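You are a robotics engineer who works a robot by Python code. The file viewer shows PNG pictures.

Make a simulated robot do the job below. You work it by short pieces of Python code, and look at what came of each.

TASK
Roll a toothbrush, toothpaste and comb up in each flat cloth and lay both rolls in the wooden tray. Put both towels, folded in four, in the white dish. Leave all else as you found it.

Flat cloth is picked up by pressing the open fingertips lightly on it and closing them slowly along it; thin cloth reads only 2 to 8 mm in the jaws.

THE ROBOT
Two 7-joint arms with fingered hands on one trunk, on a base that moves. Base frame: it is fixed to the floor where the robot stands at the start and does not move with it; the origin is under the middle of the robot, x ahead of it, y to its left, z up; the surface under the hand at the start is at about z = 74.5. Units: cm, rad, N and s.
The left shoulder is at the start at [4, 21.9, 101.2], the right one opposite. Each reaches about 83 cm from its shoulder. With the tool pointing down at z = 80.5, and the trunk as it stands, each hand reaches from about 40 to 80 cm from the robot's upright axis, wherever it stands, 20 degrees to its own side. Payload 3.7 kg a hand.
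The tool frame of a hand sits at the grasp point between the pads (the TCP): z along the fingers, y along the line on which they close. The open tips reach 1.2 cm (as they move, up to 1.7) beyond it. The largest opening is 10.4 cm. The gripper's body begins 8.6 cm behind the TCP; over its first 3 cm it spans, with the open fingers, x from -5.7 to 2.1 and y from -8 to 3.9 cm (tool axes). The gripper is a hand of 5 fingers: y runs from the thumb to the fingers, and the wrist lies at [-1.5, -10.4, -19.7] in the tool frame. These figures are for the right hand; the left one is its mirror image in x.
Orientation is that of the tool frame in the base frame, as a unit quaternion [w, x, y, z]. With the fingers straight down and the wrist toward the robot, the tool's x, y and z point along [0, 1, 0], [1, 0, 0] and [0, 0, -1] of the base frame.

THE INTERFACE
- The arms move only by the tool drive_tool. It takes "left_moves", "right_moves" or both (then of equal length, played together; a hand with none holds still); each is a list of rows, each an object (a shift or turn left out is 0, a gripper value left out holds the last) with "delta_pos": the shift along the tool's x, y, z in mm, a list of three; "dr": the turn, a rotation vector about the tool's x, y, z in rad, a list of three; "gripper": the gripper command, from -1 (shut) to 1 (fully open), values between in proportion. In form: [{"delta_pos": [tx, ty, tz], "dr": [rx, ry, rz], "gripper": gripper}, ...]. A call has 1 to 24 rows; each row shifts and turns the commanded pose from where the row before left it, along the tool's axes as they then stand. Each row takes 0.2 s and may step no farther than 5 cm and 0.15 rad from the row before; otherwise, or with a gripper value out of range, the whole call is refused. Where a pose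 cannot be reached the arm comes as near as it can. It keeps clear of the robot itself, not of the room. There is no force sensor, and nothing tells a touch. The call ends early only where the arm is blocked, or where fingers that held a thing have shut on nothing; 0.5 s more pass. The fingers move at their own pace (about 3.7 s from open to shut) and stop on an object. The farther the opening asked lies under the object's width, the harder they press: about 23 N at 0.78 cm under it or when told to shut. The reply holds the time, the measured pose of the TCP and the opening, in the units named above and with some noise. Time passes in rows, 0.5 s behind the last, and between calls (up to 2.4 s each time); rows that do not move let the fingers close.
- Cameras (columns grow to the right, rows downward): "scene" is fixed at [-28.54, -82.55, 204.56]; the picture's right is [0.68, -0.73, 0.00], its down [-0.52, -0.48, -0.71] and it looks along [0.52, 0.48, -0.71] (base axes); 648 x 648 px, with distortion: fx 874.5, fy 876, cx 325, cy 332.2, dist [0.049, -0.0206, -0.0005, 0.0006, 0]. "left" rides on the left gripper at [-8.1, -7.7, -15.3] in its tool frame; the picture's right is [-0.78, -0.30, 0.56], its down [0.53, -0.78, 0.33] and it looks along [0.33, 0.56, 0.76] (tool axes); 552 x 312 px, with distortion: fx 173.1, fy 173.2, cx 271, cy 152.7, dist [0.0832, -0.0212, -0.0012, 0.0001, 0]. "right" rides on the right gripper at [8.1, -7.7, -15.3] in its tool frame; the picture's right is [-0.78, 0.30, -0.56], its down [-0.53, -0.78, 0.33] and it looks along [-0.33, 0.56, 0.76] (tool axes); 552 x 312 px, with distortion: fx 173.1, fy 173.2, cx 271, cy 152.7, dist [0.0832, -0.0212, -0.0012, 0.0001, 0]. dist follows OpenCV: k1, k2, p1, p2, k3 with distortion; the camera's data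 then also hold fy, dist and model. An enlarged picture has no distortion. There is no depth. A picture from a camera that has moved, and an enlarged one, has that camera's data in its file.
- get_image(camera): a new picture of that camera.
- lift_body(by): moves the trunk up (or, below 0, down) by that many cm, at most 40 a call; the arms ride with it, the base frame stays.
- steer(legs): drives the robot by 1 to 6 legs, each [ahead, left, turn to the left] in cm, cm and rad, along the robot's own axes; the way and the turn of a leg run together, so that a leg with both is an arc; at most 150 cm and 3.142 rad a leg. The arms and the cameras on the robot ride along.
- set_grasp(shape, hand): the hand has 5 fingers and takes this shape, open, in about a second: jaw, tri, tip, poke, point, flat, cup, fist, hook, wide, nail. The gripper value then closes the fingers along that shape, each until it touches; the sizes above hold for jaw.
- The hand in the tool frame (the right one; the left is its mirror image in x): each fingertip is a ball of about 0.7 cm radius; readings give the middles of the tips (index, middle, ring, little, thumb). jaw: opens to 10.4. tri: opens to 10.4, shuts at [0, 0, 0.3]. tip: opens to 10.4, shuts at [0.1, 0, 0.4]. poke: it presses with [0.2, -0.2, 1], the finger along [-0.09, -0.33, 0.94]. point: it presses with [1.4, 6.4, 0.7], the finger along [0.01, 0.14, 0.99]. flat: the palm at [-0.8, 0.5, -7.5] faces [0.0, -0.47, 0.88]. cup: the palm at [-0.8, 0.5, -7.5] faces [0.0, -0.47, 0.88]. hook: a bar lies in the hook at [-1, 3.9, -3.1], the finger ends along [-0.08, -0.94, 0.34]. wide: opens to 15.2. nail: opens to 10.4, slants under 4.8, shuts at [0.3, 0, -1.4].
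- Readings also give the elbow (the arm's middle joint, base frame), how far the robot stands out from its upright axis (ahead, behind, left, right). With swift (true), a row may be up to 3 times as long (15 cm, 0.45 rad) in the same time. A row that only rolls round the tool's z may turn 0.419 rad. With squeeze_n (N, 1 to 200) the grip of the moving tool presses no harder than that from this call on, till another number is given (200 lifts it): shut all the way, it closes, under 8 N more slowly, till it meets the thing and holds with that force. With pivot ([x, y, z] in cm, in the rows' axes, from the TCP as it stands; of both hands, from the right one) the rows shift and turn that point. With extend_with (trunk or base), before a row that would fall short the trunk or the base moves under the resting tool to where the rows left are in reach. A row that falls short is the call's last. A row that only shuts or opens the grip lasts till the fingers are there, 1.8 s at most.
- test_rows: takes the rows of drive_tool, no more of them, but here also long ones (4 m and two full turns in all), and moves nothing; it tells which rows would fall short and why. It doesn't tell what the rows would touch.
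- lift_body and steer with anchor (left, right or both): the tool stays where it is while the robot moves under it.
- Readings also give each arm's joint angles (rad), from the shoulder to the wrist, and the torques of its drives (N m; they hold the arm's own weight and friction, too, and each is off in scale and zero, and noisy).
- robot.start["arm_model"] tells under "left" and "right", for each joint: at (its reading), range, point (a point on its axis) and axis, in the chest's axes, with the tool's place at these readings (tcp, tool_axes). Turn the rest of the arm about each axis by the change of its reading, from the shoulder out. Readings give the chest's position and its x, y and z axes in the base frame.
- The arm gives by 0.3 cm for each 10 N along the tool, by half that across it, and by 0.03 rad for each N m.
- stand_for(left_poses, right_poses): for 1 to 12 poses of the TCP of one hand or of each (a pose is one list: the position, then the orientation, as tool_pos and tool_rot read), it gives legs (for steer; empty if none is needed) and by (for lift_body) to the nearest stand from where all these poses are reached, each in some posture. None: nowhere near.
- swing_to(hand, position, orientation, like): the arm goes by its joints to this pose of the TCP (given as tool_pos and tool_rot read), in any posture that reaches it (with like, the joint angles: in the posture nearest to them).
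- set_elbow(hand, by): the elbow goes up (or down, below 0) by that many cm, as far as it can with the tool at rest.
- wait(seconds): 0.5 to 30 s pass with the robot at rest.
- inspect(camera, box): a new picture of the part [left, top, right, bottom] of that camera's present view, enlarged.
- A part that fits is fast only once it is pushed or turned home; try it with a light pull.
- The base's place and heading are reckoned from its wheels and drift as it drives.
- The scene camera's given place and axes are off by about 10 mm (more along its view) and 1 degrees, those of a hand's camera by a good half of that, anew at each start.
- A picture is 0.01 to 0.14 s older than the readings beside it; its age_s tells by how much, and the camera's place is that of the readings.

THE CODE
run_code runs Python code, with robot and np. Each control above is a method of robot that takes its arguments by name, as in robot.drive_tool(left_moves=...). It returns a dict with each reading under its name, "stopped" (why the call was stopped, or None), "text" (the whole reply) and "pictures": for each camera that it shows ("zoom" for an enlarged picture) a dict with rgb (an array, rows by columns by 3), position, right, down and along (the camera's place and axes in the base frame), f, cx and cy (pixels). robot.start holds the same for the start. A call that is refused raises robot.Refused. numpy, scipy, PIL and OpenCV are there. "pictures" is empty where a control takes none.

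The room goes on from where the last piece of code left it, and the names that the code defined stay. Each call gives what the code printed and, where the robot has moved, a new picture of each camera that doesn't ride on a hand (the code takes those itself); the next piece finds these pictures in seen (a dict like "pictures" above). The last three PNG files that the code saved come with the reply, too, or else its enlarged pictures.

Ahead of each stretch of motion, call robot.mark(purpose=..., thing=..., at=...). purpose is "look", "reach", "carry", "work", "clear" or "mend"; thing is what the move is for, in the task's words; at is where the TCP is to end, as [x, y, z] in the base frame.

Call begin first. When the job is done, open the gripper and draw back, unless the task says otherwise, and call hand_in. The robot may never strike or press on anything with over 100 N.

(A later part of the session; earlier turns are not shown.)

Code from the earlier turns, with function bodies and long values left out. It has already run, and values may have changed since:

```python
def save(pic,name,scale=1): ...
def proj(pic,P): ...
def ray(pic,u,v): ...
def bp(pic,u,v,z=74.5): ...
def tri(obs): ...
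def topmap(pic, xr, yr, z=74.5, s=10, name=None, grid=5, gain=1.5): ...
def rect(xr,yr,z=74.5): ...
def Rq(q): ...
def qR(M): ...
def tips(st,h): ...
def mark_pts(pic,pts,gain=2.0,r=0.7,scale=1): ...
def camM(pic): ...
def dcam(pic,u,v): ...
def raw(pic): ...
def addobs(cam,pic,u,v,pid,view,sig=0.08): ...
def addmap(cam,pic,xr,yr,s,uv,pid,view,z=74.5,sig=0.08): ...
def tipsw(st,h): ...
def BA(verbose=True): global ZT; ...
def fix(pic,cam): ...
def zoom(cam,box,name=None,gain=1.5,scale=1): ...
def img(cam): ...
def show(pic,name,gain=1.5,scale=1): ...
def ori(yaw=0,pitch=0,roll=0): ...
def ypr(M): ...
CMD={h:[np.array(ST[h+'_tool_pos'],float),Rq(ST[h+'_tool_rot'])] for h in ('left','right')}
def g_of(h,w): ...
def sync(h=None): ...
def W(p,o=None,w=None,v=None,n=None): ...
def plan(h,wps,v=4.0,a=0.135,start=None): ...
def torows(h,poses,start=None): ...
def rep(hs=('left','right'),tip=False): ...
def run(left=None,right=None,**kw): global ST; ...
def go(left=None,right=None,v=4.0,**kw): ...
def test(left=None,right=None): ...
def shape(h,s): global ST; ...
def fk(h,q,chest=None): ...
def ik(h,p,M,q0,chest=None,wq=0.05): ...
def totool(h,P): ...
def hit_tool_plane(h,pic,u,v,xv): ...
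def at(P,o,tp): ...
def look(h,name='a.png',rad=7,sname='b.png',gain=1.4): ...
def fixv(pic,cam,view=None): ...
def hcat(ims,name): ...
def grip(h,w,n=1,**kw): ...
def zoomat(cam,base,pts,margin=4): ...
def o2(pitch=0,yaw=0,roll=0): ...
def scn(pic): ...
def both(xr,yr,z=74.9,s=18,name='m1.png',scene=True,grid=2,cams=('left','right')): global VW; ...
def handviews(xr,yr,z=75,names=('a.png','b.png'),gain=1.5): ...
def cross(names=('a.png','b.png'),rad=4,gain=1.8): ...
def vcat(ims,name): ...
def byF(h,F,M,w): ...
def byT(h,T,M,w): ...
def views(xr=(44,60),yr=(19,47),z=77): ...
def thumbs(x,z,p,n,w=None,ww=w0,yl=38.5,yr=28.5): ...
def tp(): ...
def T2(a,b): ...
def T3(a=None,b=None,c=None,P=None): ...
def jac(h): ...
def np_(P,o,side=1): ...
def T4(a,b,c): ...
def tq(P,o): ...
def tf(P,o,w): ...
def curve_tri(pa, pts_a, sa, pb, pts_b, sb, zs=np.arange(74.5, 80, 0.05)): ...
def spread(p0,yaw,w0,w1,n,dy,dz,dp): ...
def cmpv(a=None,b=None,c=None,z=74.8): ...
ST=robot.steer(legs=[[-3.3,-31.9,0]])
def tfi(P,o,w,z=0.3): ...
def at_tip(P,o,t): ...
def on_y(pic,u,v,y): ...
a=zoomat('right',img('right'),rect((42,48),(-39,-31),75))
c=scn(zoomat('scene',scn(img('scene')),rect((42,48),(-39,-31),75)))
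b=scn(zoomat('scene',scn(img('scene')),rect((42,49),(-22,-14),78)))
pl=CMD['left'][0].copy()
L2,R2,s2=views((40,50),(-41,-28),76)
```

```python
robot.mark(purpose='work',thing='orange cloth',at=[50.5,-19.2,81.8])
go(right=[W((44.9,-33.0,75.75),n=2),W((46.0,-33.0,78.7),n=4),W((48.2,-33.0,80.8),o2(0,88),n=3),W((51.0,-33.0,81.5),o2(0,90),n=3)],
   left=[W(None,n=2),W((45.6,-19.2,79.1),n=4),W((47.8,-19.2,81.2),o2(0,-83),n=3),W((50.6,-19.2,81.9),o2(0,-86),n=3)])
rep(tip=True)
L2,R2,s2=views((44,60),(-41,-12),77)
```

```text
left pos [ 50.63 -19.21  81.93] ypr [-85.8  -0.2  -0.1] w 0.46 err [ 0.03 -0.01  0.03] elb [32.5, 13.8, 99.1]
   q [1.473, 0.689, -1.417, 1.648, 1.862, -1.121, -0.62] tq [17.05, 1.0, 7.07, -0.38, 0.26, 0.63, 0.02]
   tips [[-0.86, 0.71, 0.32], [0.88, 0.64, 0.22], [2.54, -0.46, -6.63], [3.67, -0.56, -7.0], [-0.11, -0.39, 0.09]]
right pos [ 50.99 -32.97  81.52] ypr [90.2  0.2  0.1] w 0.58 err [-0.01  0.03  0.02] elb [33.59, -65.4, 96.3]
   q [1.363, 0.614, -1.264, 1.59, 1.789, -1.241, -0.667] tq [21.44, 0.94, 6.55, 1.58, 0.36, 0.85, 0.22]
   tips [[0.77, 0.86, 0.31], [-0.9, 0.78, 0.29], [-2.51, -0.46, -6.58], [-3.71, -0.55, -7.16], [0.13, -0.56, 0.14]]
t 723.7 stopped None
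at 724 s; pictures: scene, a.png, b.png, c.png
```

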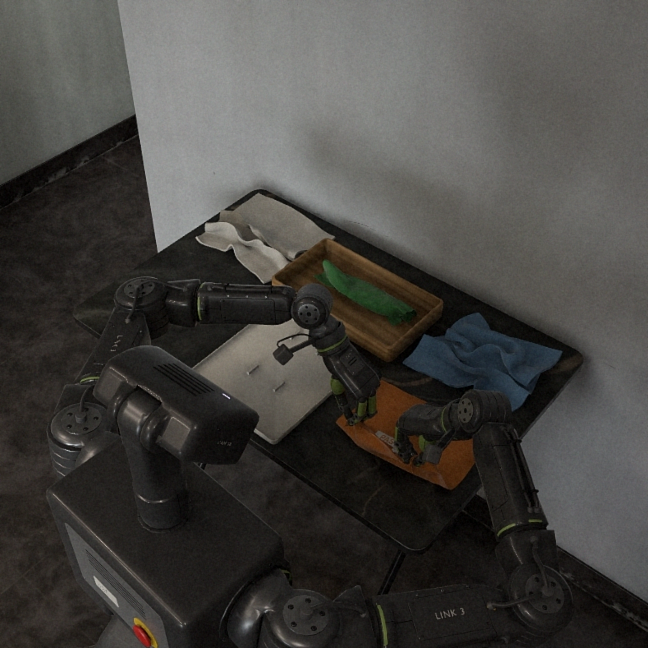

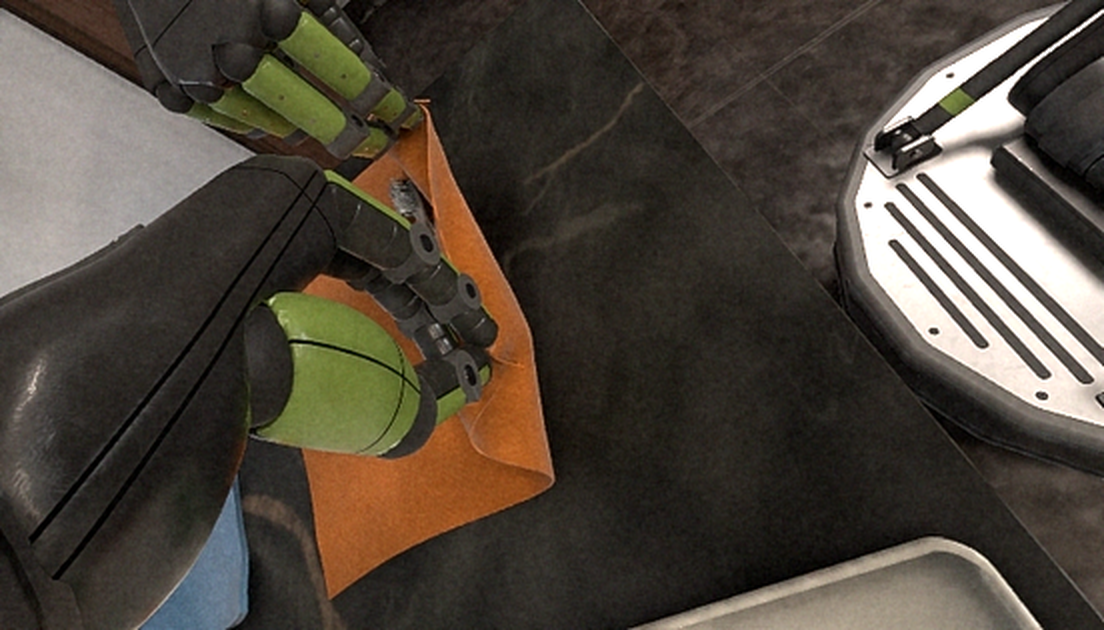

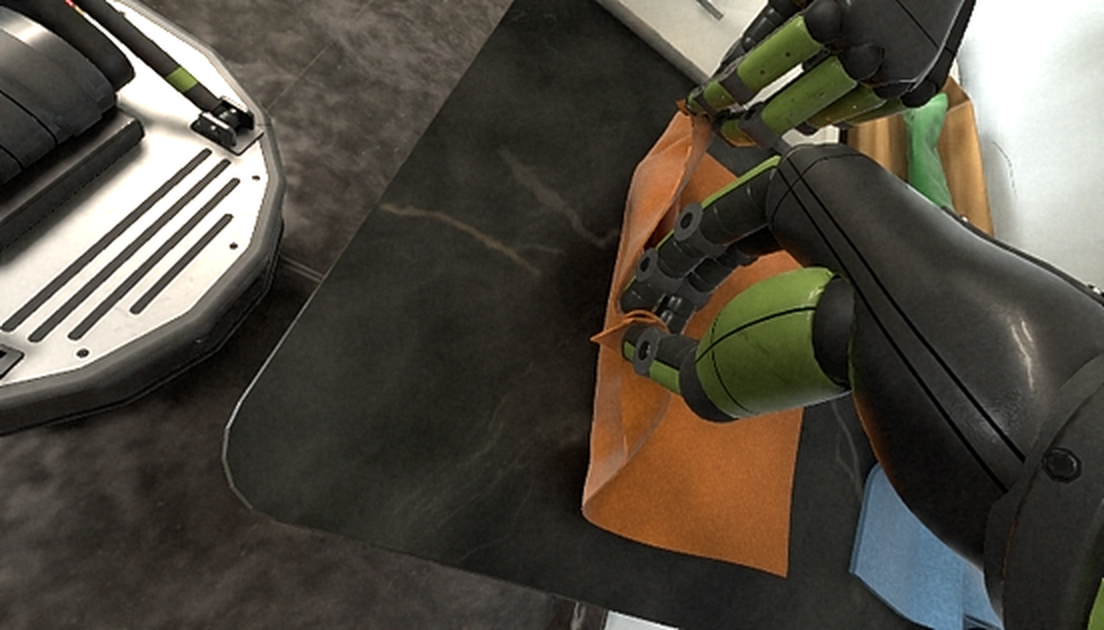

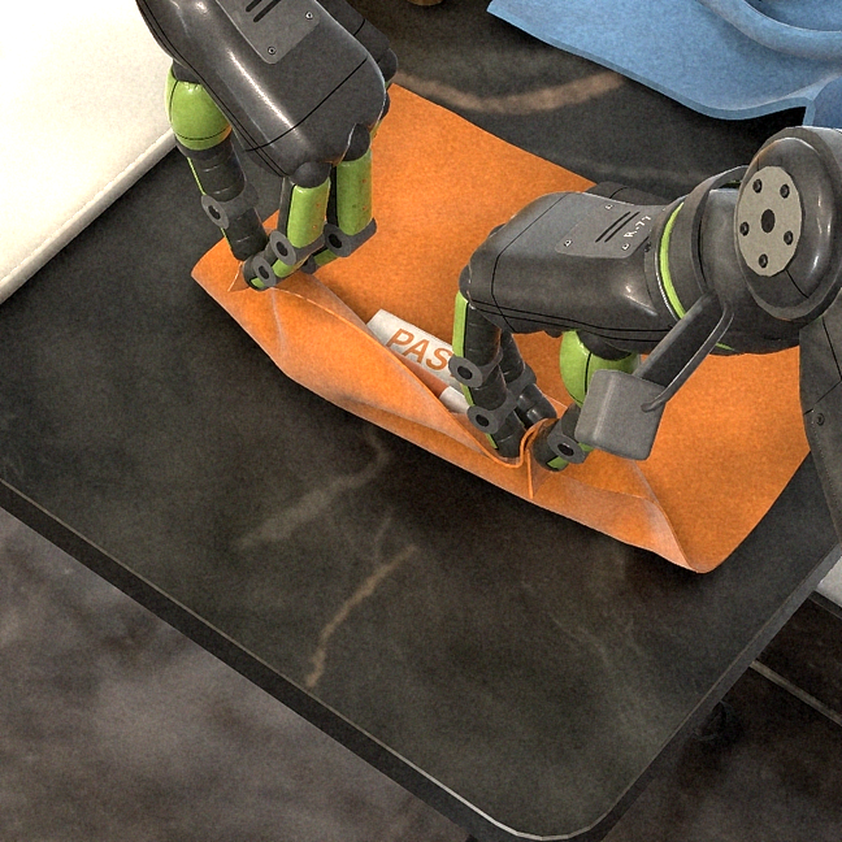

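```python
go(right=[W((54.3,-33.0,80.7),n=3),W((56.8,-33.0,78.7),n=4)],left=[W((53.9,-19.2,81.0),n=3),W((56.4,-19.2,78.9),n=4)])
rep()
L2,R2,s2=views((46,62),(-41,-12),77)
```

```text
left pos [ 56.4  -19.16  78.98] ypr [-85.8  -0.    0.2] w 0.46 err [0.   0.04 0.08] elb [34.6, 10.42, 97.89]
   q [1.447, 0.562, -1.438, 1.351, 1.904, -1.136, -0.815] tq [18.0, 0.8, 6.7, 0.01, 0.37, 0.57, 0.0]
right pos [ 56.82 -33.01  78.67] ypr [90.1  0.  -0.1] w 0.58 err [ 0.02 -0.01 -0.03] elb [35.4, -61.82, 95.1]
   q [1.342, 0.487, -1.257, 1.279, 1.796, -1.267, -0.869] tq [23.42, 0.17, 6.57, 2.2, 0.57, 0.75, 0.14]
t 725.7 stopped None
at 726 s; pictures: scene, a.png, b.png, c.png
```

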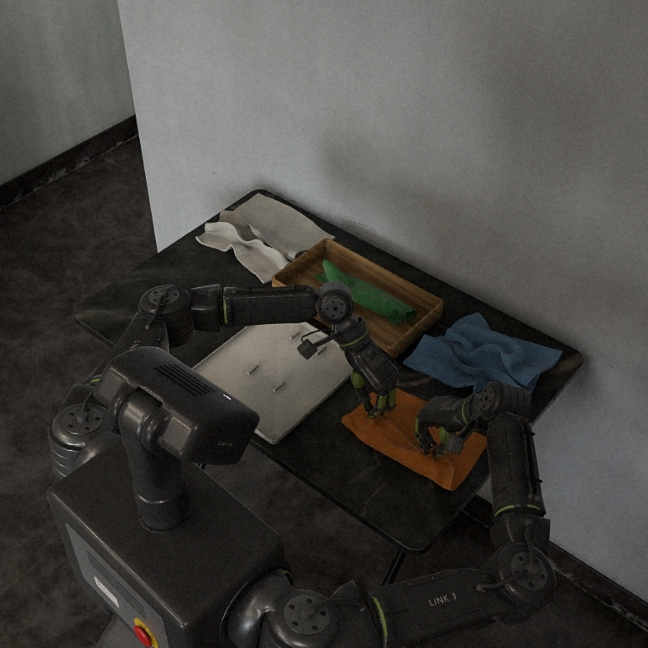

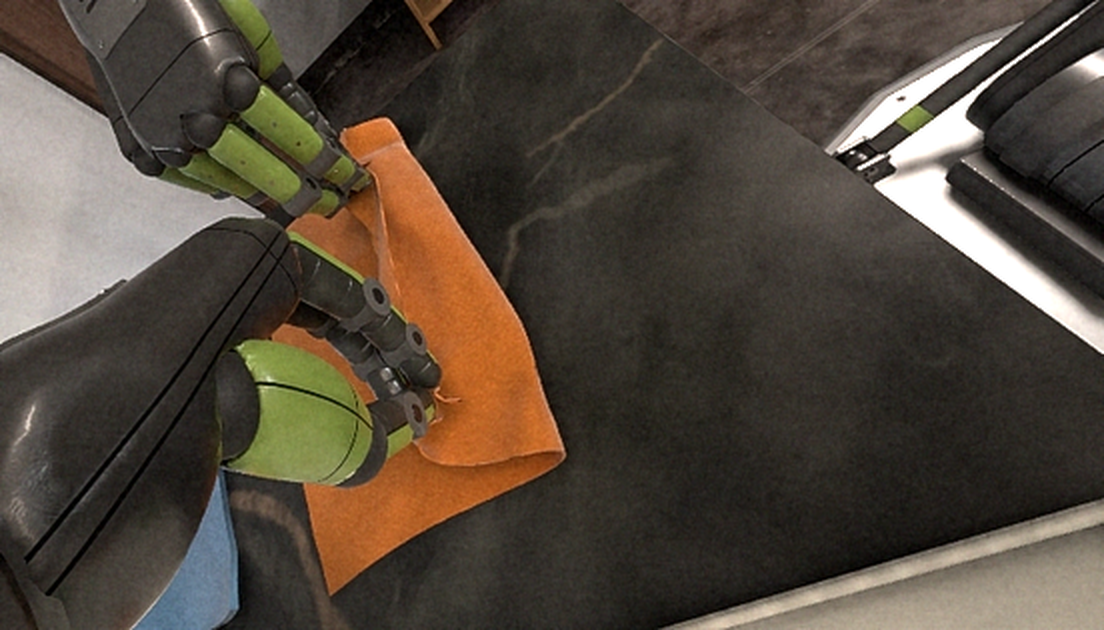

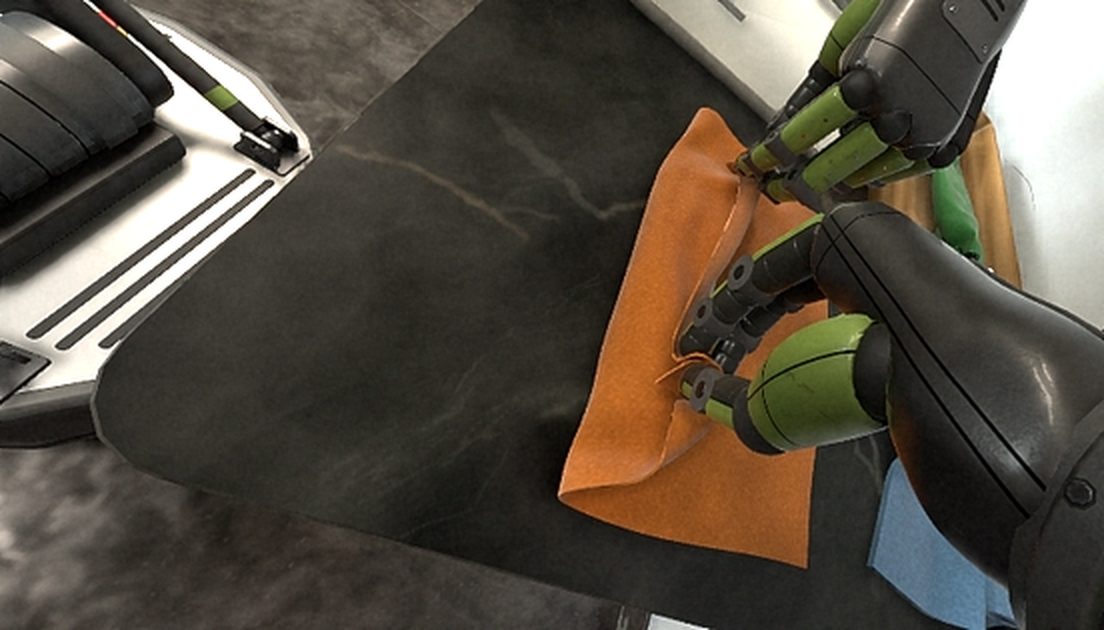

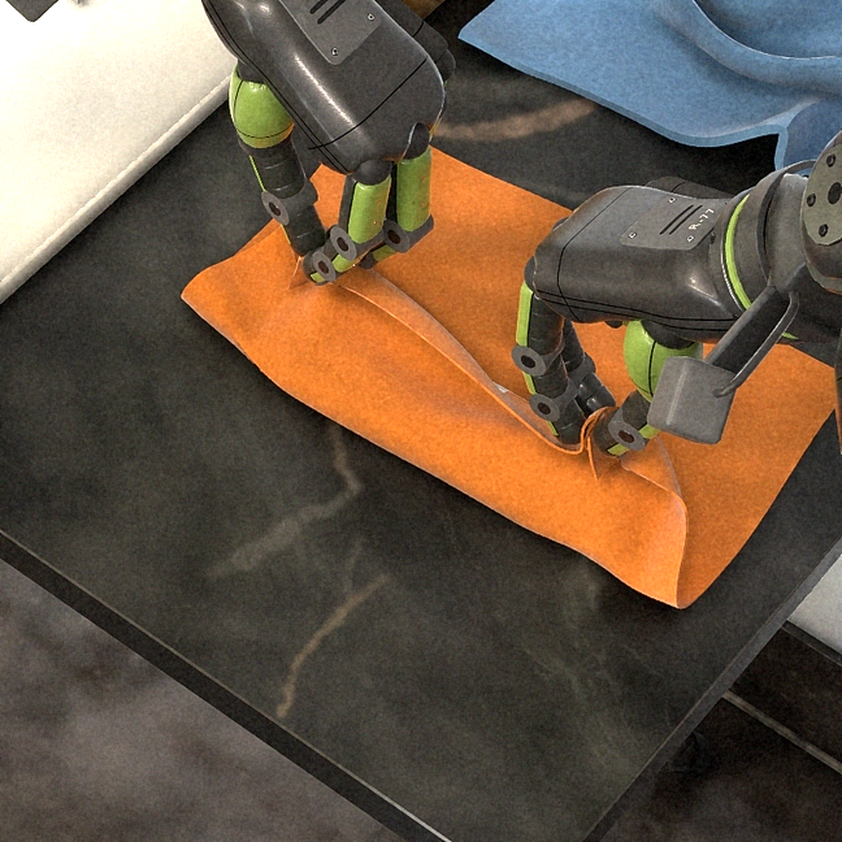

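```python
c=scn(zoomat('scene',scn(img('scene')),rect((52,58),(-32,-23),77))); show(c,'c.png',2,1.3)
both((46,70),(-42,-11),z=76.5,s=16,name='m1.png')
```

```text
at 726 s; pictures: c.png, m1.png
```

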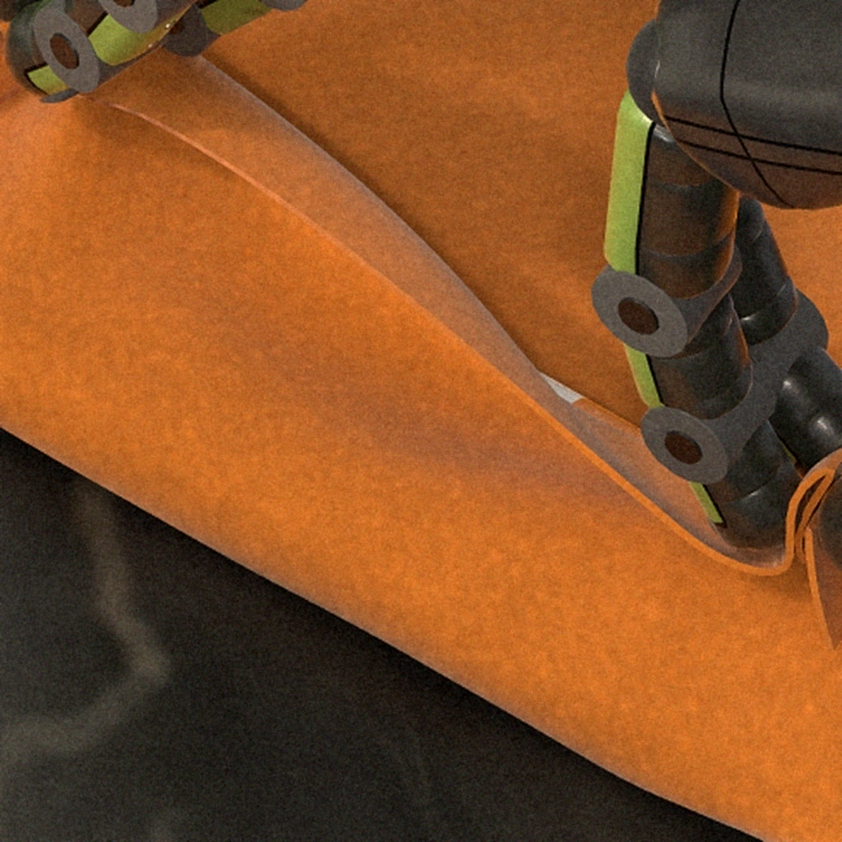

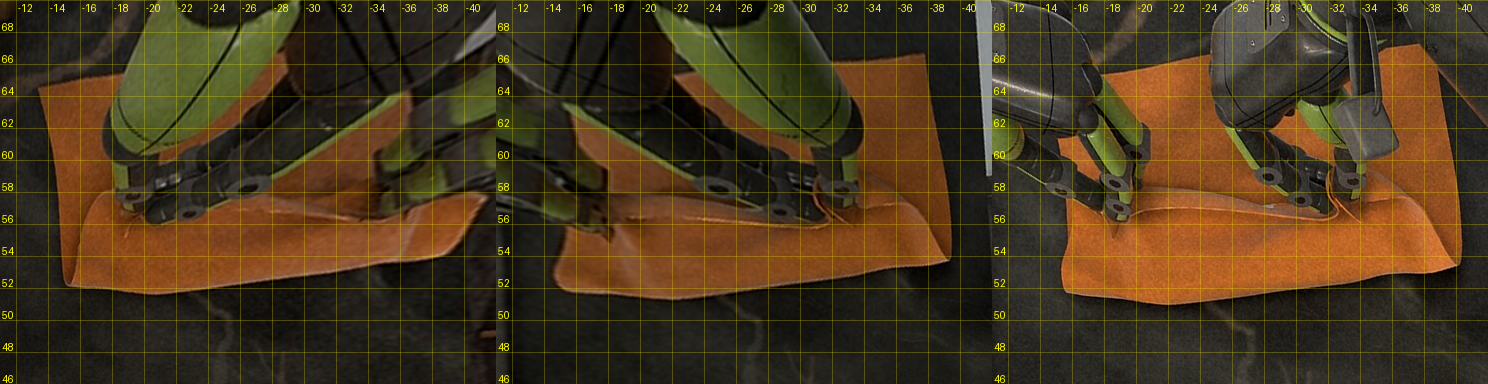

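```python
go(right=[W((58.2,-33.0,78.1),n=2),W((58.7,-33.0,77.2),n=2)],left=[W((57.4,-19.2,78.1),n=2),W((57.9,-19.2,77.2),n=2)])
rep()
robot.mark(purpose='reach',thing='far edge of the orange cloth',at=[64.5,-17,80])
go(right=[W((58.7,-33.8,77.2),w=2.6,n=4),W((59.8,-34.5,79.5),n=3),W((62.5,-36.0,81.5),o2(-6,90),n=3)],left=[W((57.9,-18.4,77.2),w=2.6,n=4),W((59.0,-17.7,79.7),n=3),W((61.7,-16.0,81.8),o2(-6,-86),n=3)])
rep()
L2,R2,s2=views((48,68),(-41,-12),76)
both((48,71),(-42,-11),z=75.0,s=16,name='b.png')
```

```text
left pos [ 57.88 -19.2   77.24] ypr [-85.8  -0.    0.2] w 0.46 err [-0.02  0.    0.04] elb [35.11, 9.2, 96.99]
   q [1.415, 0.52, -1.433, 1.258, 1.902, -1.136, -0.88] tq [19.31, 0.9, 6.58, 0.1, 0.46, 0.46, -0.03]
right pos [ 58.69 -32.95  77.24] ypr [90.1 -0.1 -0.1] w 0.59 err [-0.01  0.05  0.04] elb [35.98, -60.19, 94.71]
   q [1.33, 0.433, -1.251, 1.157, 1.794, -1.272, -0.949] tq [22.09, 0.51, 5.03, 2.32, 0.46, 0.3, 0.19]
t 727.5 stopped None
left pos [ 61.62 -16.    81.88] ypr [-85.9  -0.4   5.9] w 2.63 err [-0.08 -0.    0.08] elb [35.1, 9.59, 99.0]
   q [1.478, 0.534, -1.374, 1.166, 1.901, -1.199, -0.984] tq [19.34, 0.47, 6.57, -0.33, 0.56, 0.45, -0.04]
right pos [ 62.45 -35.98  81.43] ypr [90.1 -0.1 -5.8] w 2.57 err [-0.05  0.02 -0.07] elb [36.29, -60.51, 97.11]
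   q [1.408, 0.443, -1.225, 1.058, 1.806, -1.307, -1.063] tq [24.95, 0.37, 5.67, 2.2, 0.59, 0.61, 0.23]
t 730.6 stopped None
at 731 s; pictures: scene, a.png, c.png, b.png
```

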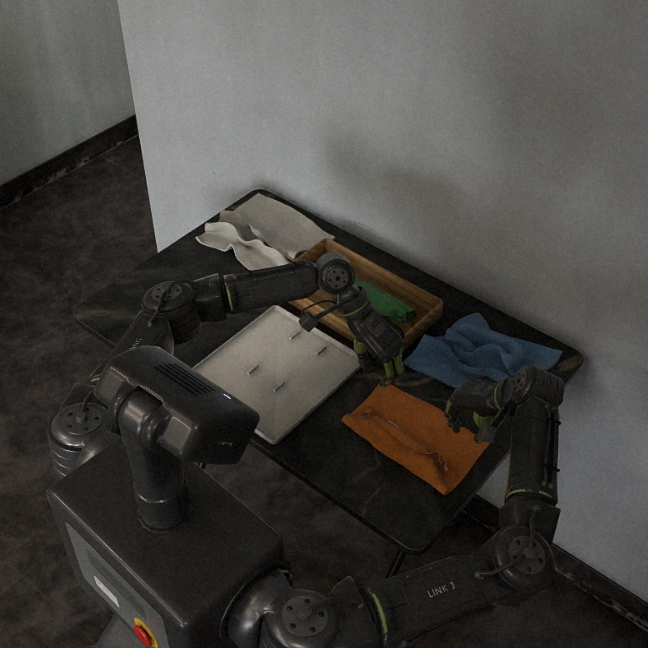

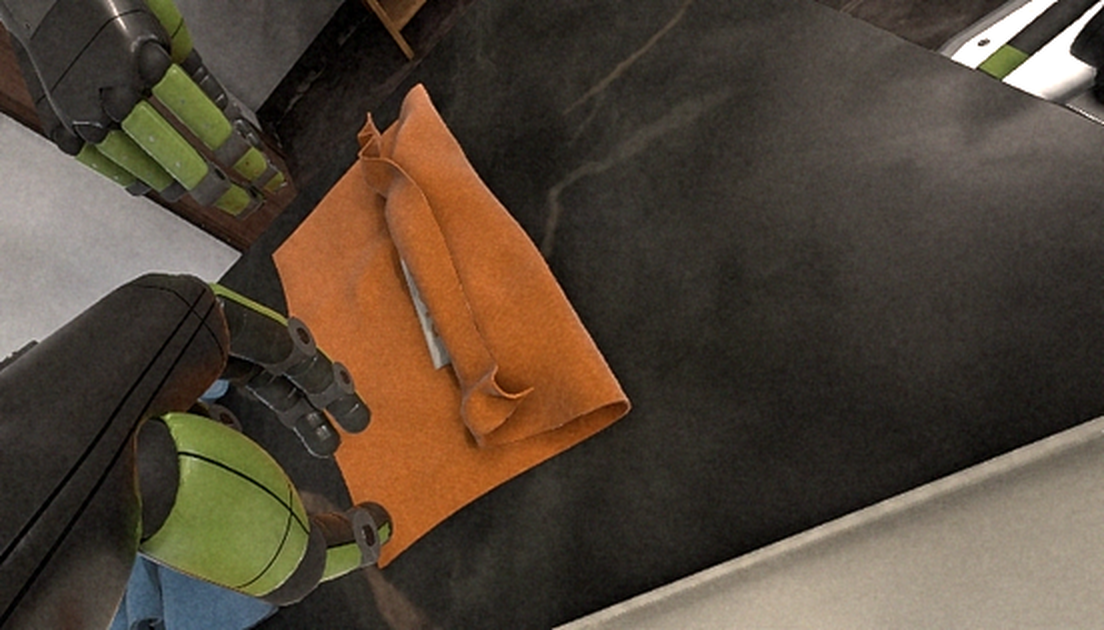

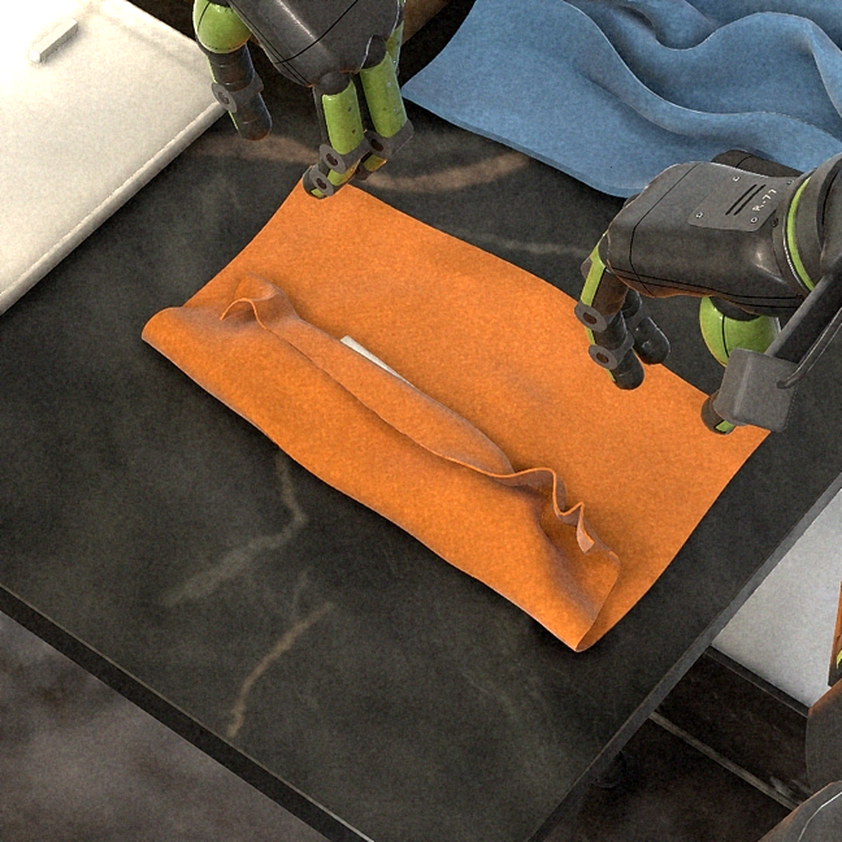

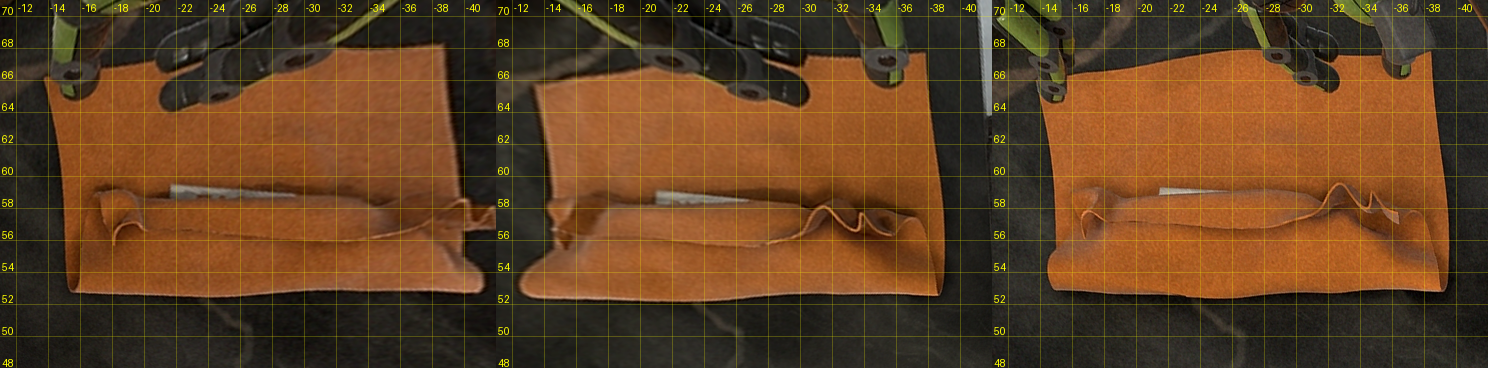

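```python
L2,R2,s2=views((51,62),(-40,-14),76.5)
```

```text
at 731 s; pictures: a.png, b.png, c.png
```

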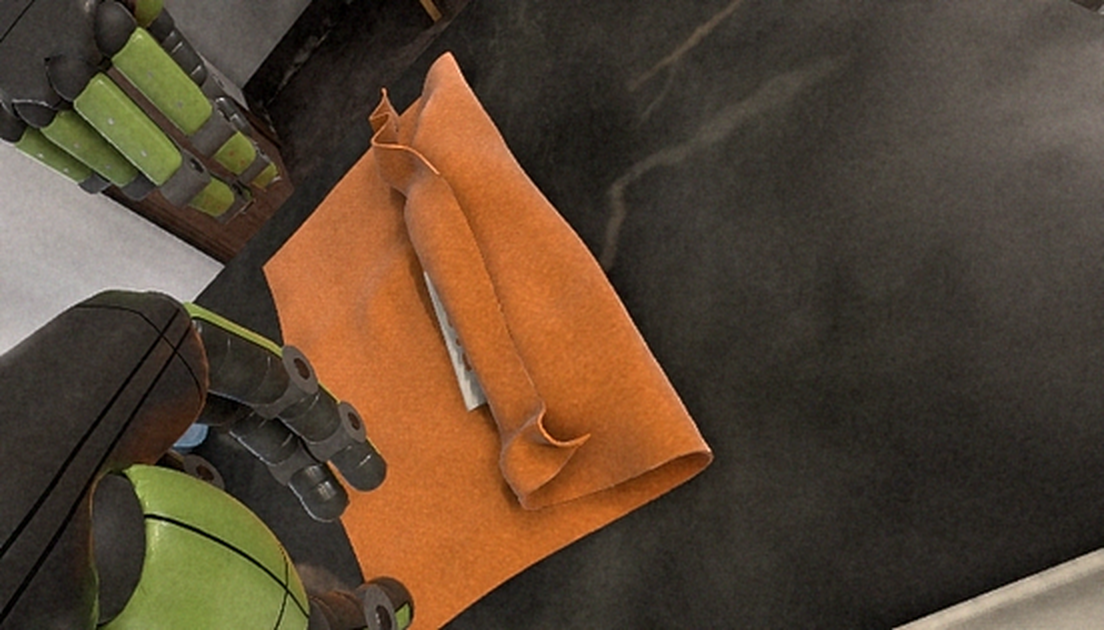

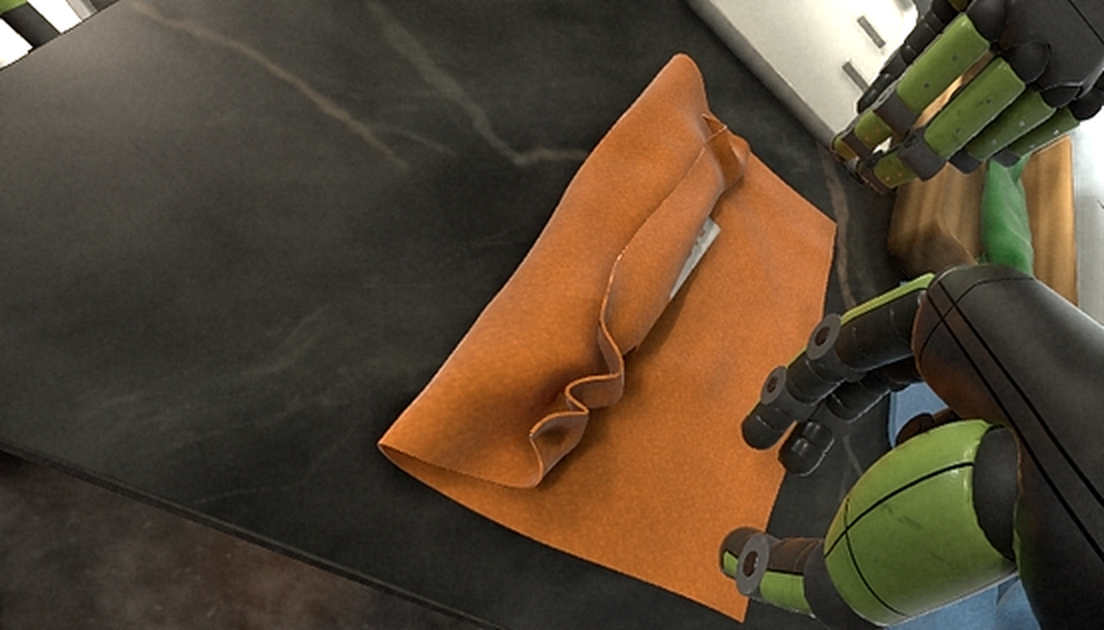

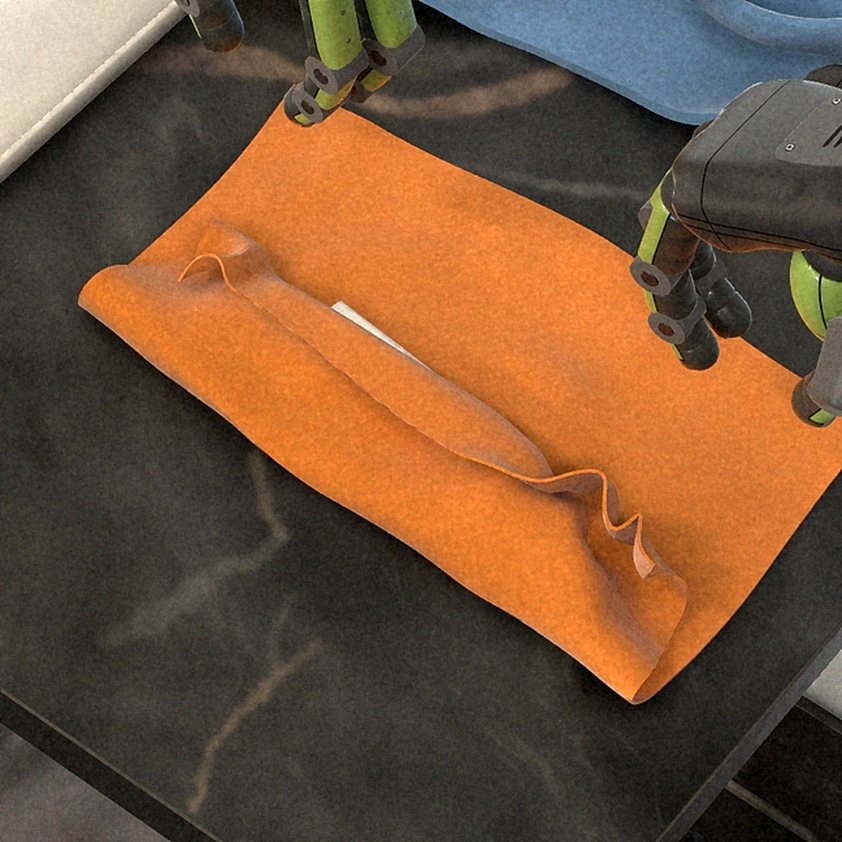

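```python
print('left corner',T3((590,434),(704,113),(179,283)))
print('left ridge',T3((541,425),(724,128),(212,256)))
print('left fold end',T3((524,507),(746,147),(215,222)))
print('right corner',T3((384,89),(531,437),(645,579)))
print('right frill1',T3((370,118),(587,412),(639,515)))
print('right frill2',T3((372,141),(622,372),(600,472)))
print('right valley',T3(None,(568,393),(615,529)))
print('right fold end',T3(None,(536,486),(685,587)))
print('paste crimp',T3((467,410),(720,231),(340,301)))
print('pocket ends',T3((712,455),(682,54),(80,300)),T3((447,53),(379,445),(638,703)))
print('far corners',T3((264,268),(743,622),None), T3(None,(835,224),(294,92)))
```

```text
left corner (array([ 55.22, -17.57,  76.54]), array([0.11, 0.1 , 0.17]))
left ridge (array([ 56.28, -18.24,  77.41]), array([0.15, 0.05, 0.16]))
left fold end (array([ 58.22, -16.55,  76.29]), array([0.25, 0.2 , 0.1 ]))
right corner (array([ 55.57, -37.43,  78.26]), array([0.3 , 0.35, 0.58]))
right frill1 (array([ 56.74, -35.96,  78.8 ]), array([0.15, 0.21, 0.29]))
right frill2 (array([ 57.04, -34.13,  79.07]), array([0.13, 0.15, 0.23]))
right valley (array([ 56.07, -35.45,  78.1 ]), array([0.24, 0.24]))
right fold end (array([ 57.39, -37.63,  75.52]), array([0.2, 0.2]))
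paste crimp (array([ 59.2 , -21.65,  75.34]), array([0.17, 0.05, 0.14]))
pocket ends (array([ 52.62, -15.27,  76.24]), array([0.02, 0.3 , 0.32])) (array([ 52.62, -39.31,  76.11]), array([0.19, 0.4 , 0.43]))
far corners (array([ 67.56, -37.89,  75.56]), array([0.16, 0.16])) (array([ 65.42, -14.23,  75.37]), array([0.01, 0.01]))
at 731 s; pictures: none, as the robot has not moved
```

```python
robot.mark(purpose='reach',thing='far edge of the orange cloth',at=[64.2,-16.1,75.75])
oL=o2(0,-7); oR=o2(0,12)
go(left=[W((64.15,-16.1,79.0),oL,w=2.3,n=11)],right=[W((65.55,-36.5,78.7),oR,w=2.3,n=11)],squeeze_n=20)
rep()
both((56,72),(-42,-11),z=74.85,s=16,name='m1.png')
print(tips(ST,'left').round(2)[[0,1,4]]);print(tips(ST,'right').round(2)[[0,1,4]])
```

```text
left pos [ 64.16 -16.08  79.06] ypr [-6.9  0.   0. ] w 2.31 err [0.01 0.02 0.06] elb [35.29, 9.4, 101.49]
   q [1.583, 0.527, -1.665, 1.489, 1.054, -1.08, 0.997] tq [18.43, -0.38, 7.46, -1.3, -0.54, 0.33, -0.08]
right pos [ 65.53 -36.55  78.63] ypr [12.1 -0.2  0.1] w 2.44 err [-0.02 -0.05 -0.07] elb [35.71, -62.11, 98.01]
   q [1.447, 0.497, -1.466, 1.408, 1.009, -1.11, 0.798] tq [24.07, -0.96, 6.47, 1.36, -0.46, 0.6, 0.14]
t 733.3 stopped None
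[[ 65.8  -17.16  78.72]
 [ 66.17 -15.42  78.66]
 [ 62.18 -15.82  78.74]]
[[ 67.18 -35.28  78.24]
 [ 67.62 -37.03  78.17]
 [ 63.55 -36.94  78.4 ]]
at 733 s; pictures: scene, m1.png
```

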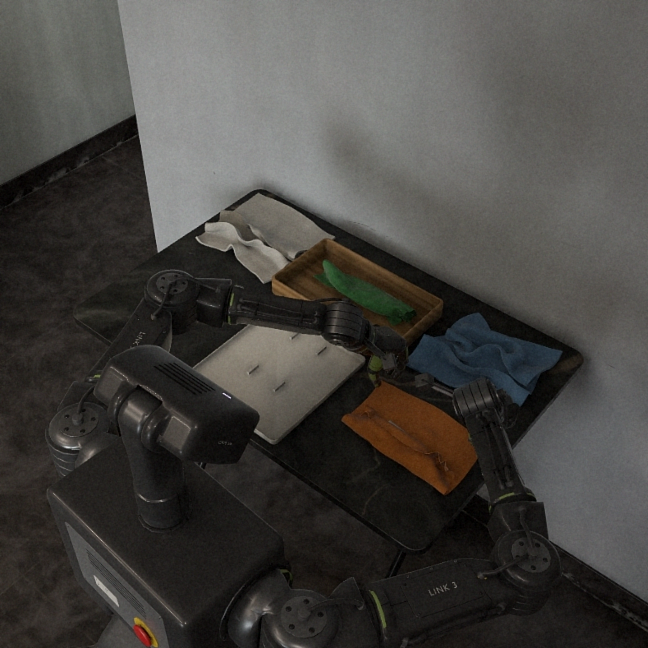

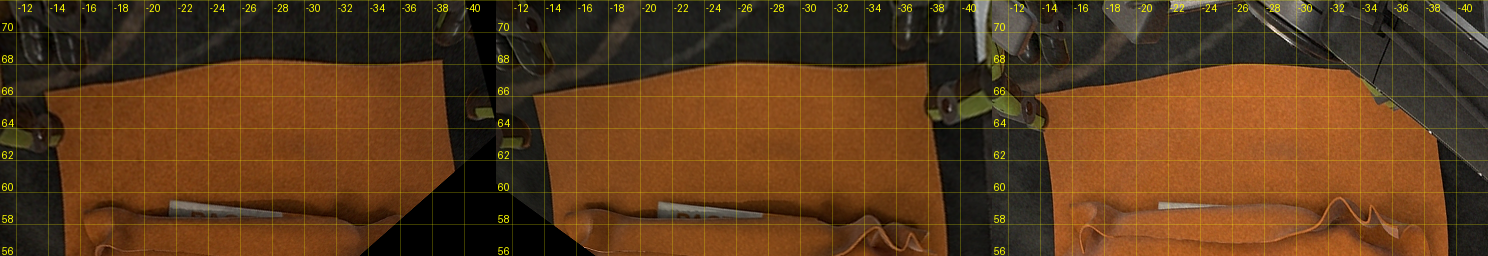

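```python
go(left=[W((64.05,-16.1,76.6),n=2),W((64.05,-16.1,75.75),n=2)],right=[W((65.65,-36.3,76.3),n=2),W((65.65,-36.3,75.4),n=2)])
rep()
go(left=[W(None,w=1.2,n=2),W(None,w=0,n=4)],right=[W(None,w=1.2,n=2),W(None,w=0,n=4)],squeeze_n=9)
rep(tip=True)
L2,R2,s2=views((56,70),(-40,-12),76)
```

```text
left pos [ 64.04 -16.15  76.12] ypr [-7.  -0.1 -0.1] w 2.36 err [-0.01 -0.05  0.37] elb [35.31, 9.21, 99.8]
   q [1.525, 0.52, -1.676, 1.477, 0.998, -1.04, 1.019] tq [16.01, -0.48, 5.49, -1.22, -0.35, 0.15, -0.13]
right pos [ 65.61 -36.28  75.63] ypr [12.2 -0.4  0.2] w 2.45 err [-0.04  0.02  0.23] elb [35.59, -61.69, 96.31]
   q [1.391, 0.483, -1.477, 1.382, 0.96, -1.059, 0.81] tq [20.91, -1.09, 5.16, 0.84, -0.21, 0.4, 0.12]
t 734.6 stopped None
left pos [ 64.03 -16.21  76.  ] ypr [-7.1 -0.2 -0.1] w 0.82 err [-0.02 -0.11  0.25] elb [35.31, 9.2, 99.69]
   q [1.524, 0.52, -1.676, 1.48, 0.991, -1.038, 1.025] tq [16.19, 0.56, 5.13, -1.09, -0.42, -0.24, -0.18]
   tips [[-0.82, 0.64, 0.37], [0.84, 0.91, 0.23], [2.54, -0.49, -6.48], [3.69, -0.5, -7.04], [-0.05, -0.35, 0.06]]
right pos [ 65.55 -36.24  75.48] ypr [12.2 -0.   0.2] w 1.04 err [-0.1   0.06  0.08] elb [35.7, -61.6, 96.3]
   q [1.391, 0.482, -1.478, 1.382, 0.962, -1.065, 0.808] tq [21.8, 1.92, 5.08, 0.72, -0.52, -0.15, 0.07]
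   tips [[0.76, 0.76, 0.2], [-0.81, 0.75, 0.25], [-2.57, -0.59, -6.53], [-3.7, -0.53, -7.06], [0.07, -0.69, 0.14]]
t 736.7 stopped None
at 737 s; pictures: scene, a.png, b.png, c.png
```

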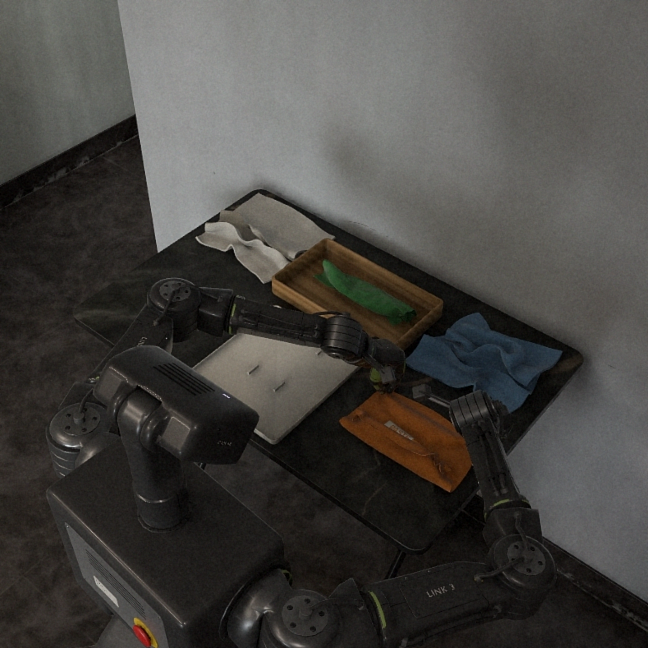

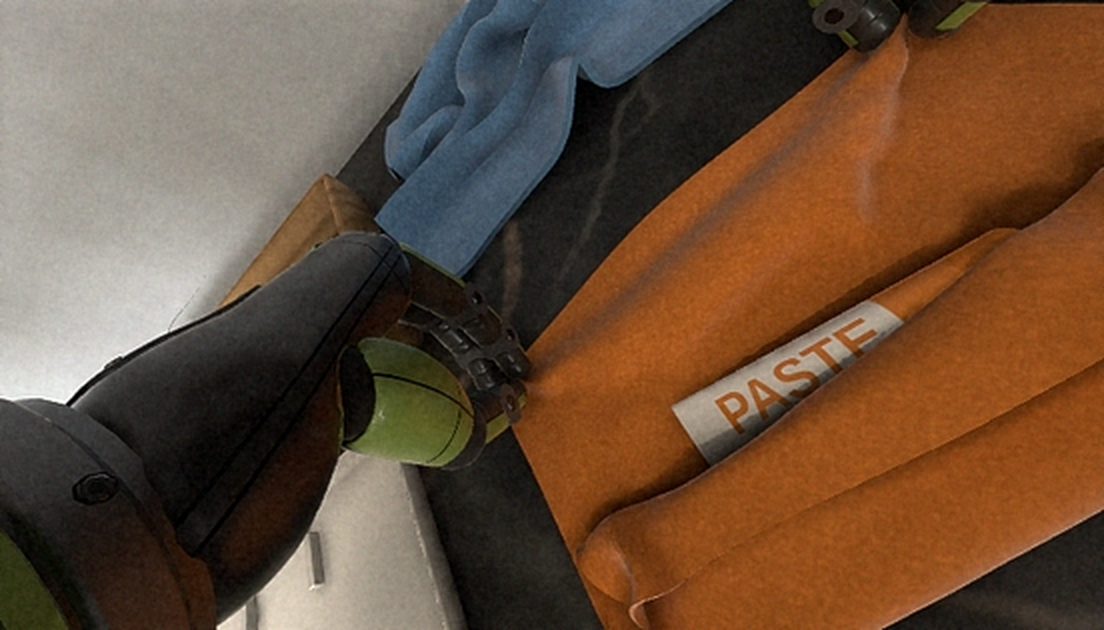

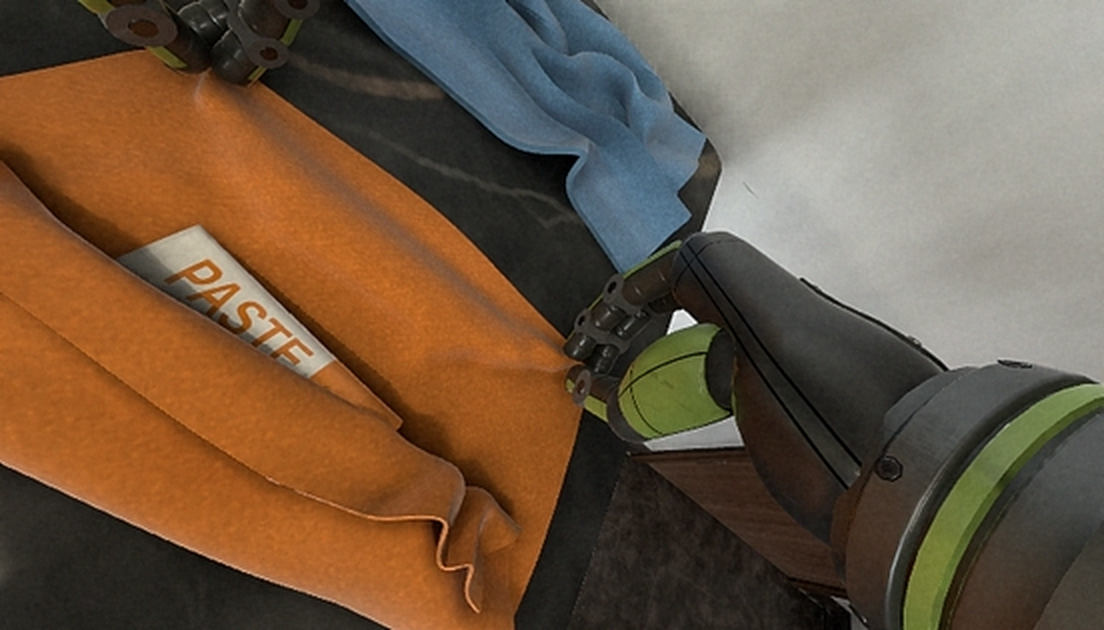

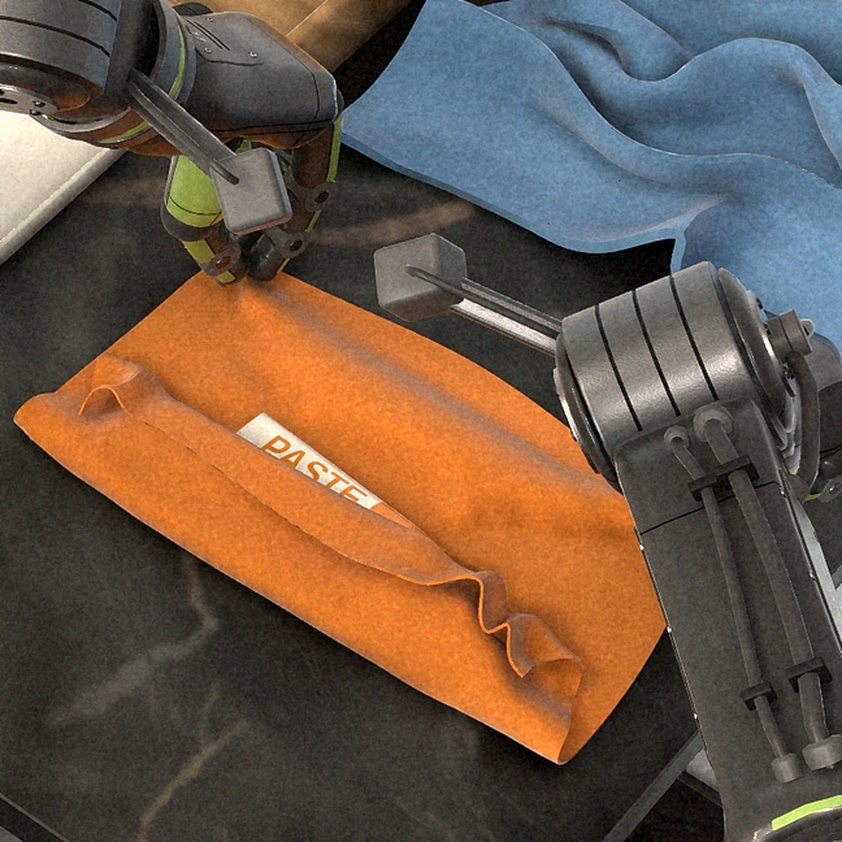

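```python
robot.mark(purpose='work',thing='orange cloth',at=[59.5,-16.1,80.6])
go(left=[W((64.05,-16.1,76.1),n=2),W((62.6,-16.15,79.0),n=3),W((59.6,-16.15,80.6),n=4)],right=[W((65.6,-36.3,75.7),n=2),W((63.8,-36.25,79.0),n=3),W((60.3,-36.25,80.9),n=4)])
rep()
L2,R2,s2=views((50,66),(-40,-12),77)
```

```text
left pos [ 59.61 -16.16  80.68] ypr [-7.  -0.2  0. ] w 0.54 err [ 0.01 -0.01  0.08] elb [34.02, 11.7, 102.4]
   q [1.621, 0.607, -1.658, 1.709, 1.03, -1.171, 1.11] tq [17.39, -0.32, 7.13, -1.47, -0.61, 0.3, -0.1]
right pos [ 60.24 -36.28  80.92] ypr [12.1  0.  -0.2] w 1.04 err [-0.06 -0.03  0.02] elb [34.49, -64.61, 98.89]
   q [1.482, 0.59, -1.459, 1.667, 0.993, -1.229, 0.935] tq [21.81, -0.88, 6.85, 0.66, -0.51, 0.58, 0.12]
t 739.2 stopped None
at 740 s; pictures: scene, a.png, b.png, c.png
```

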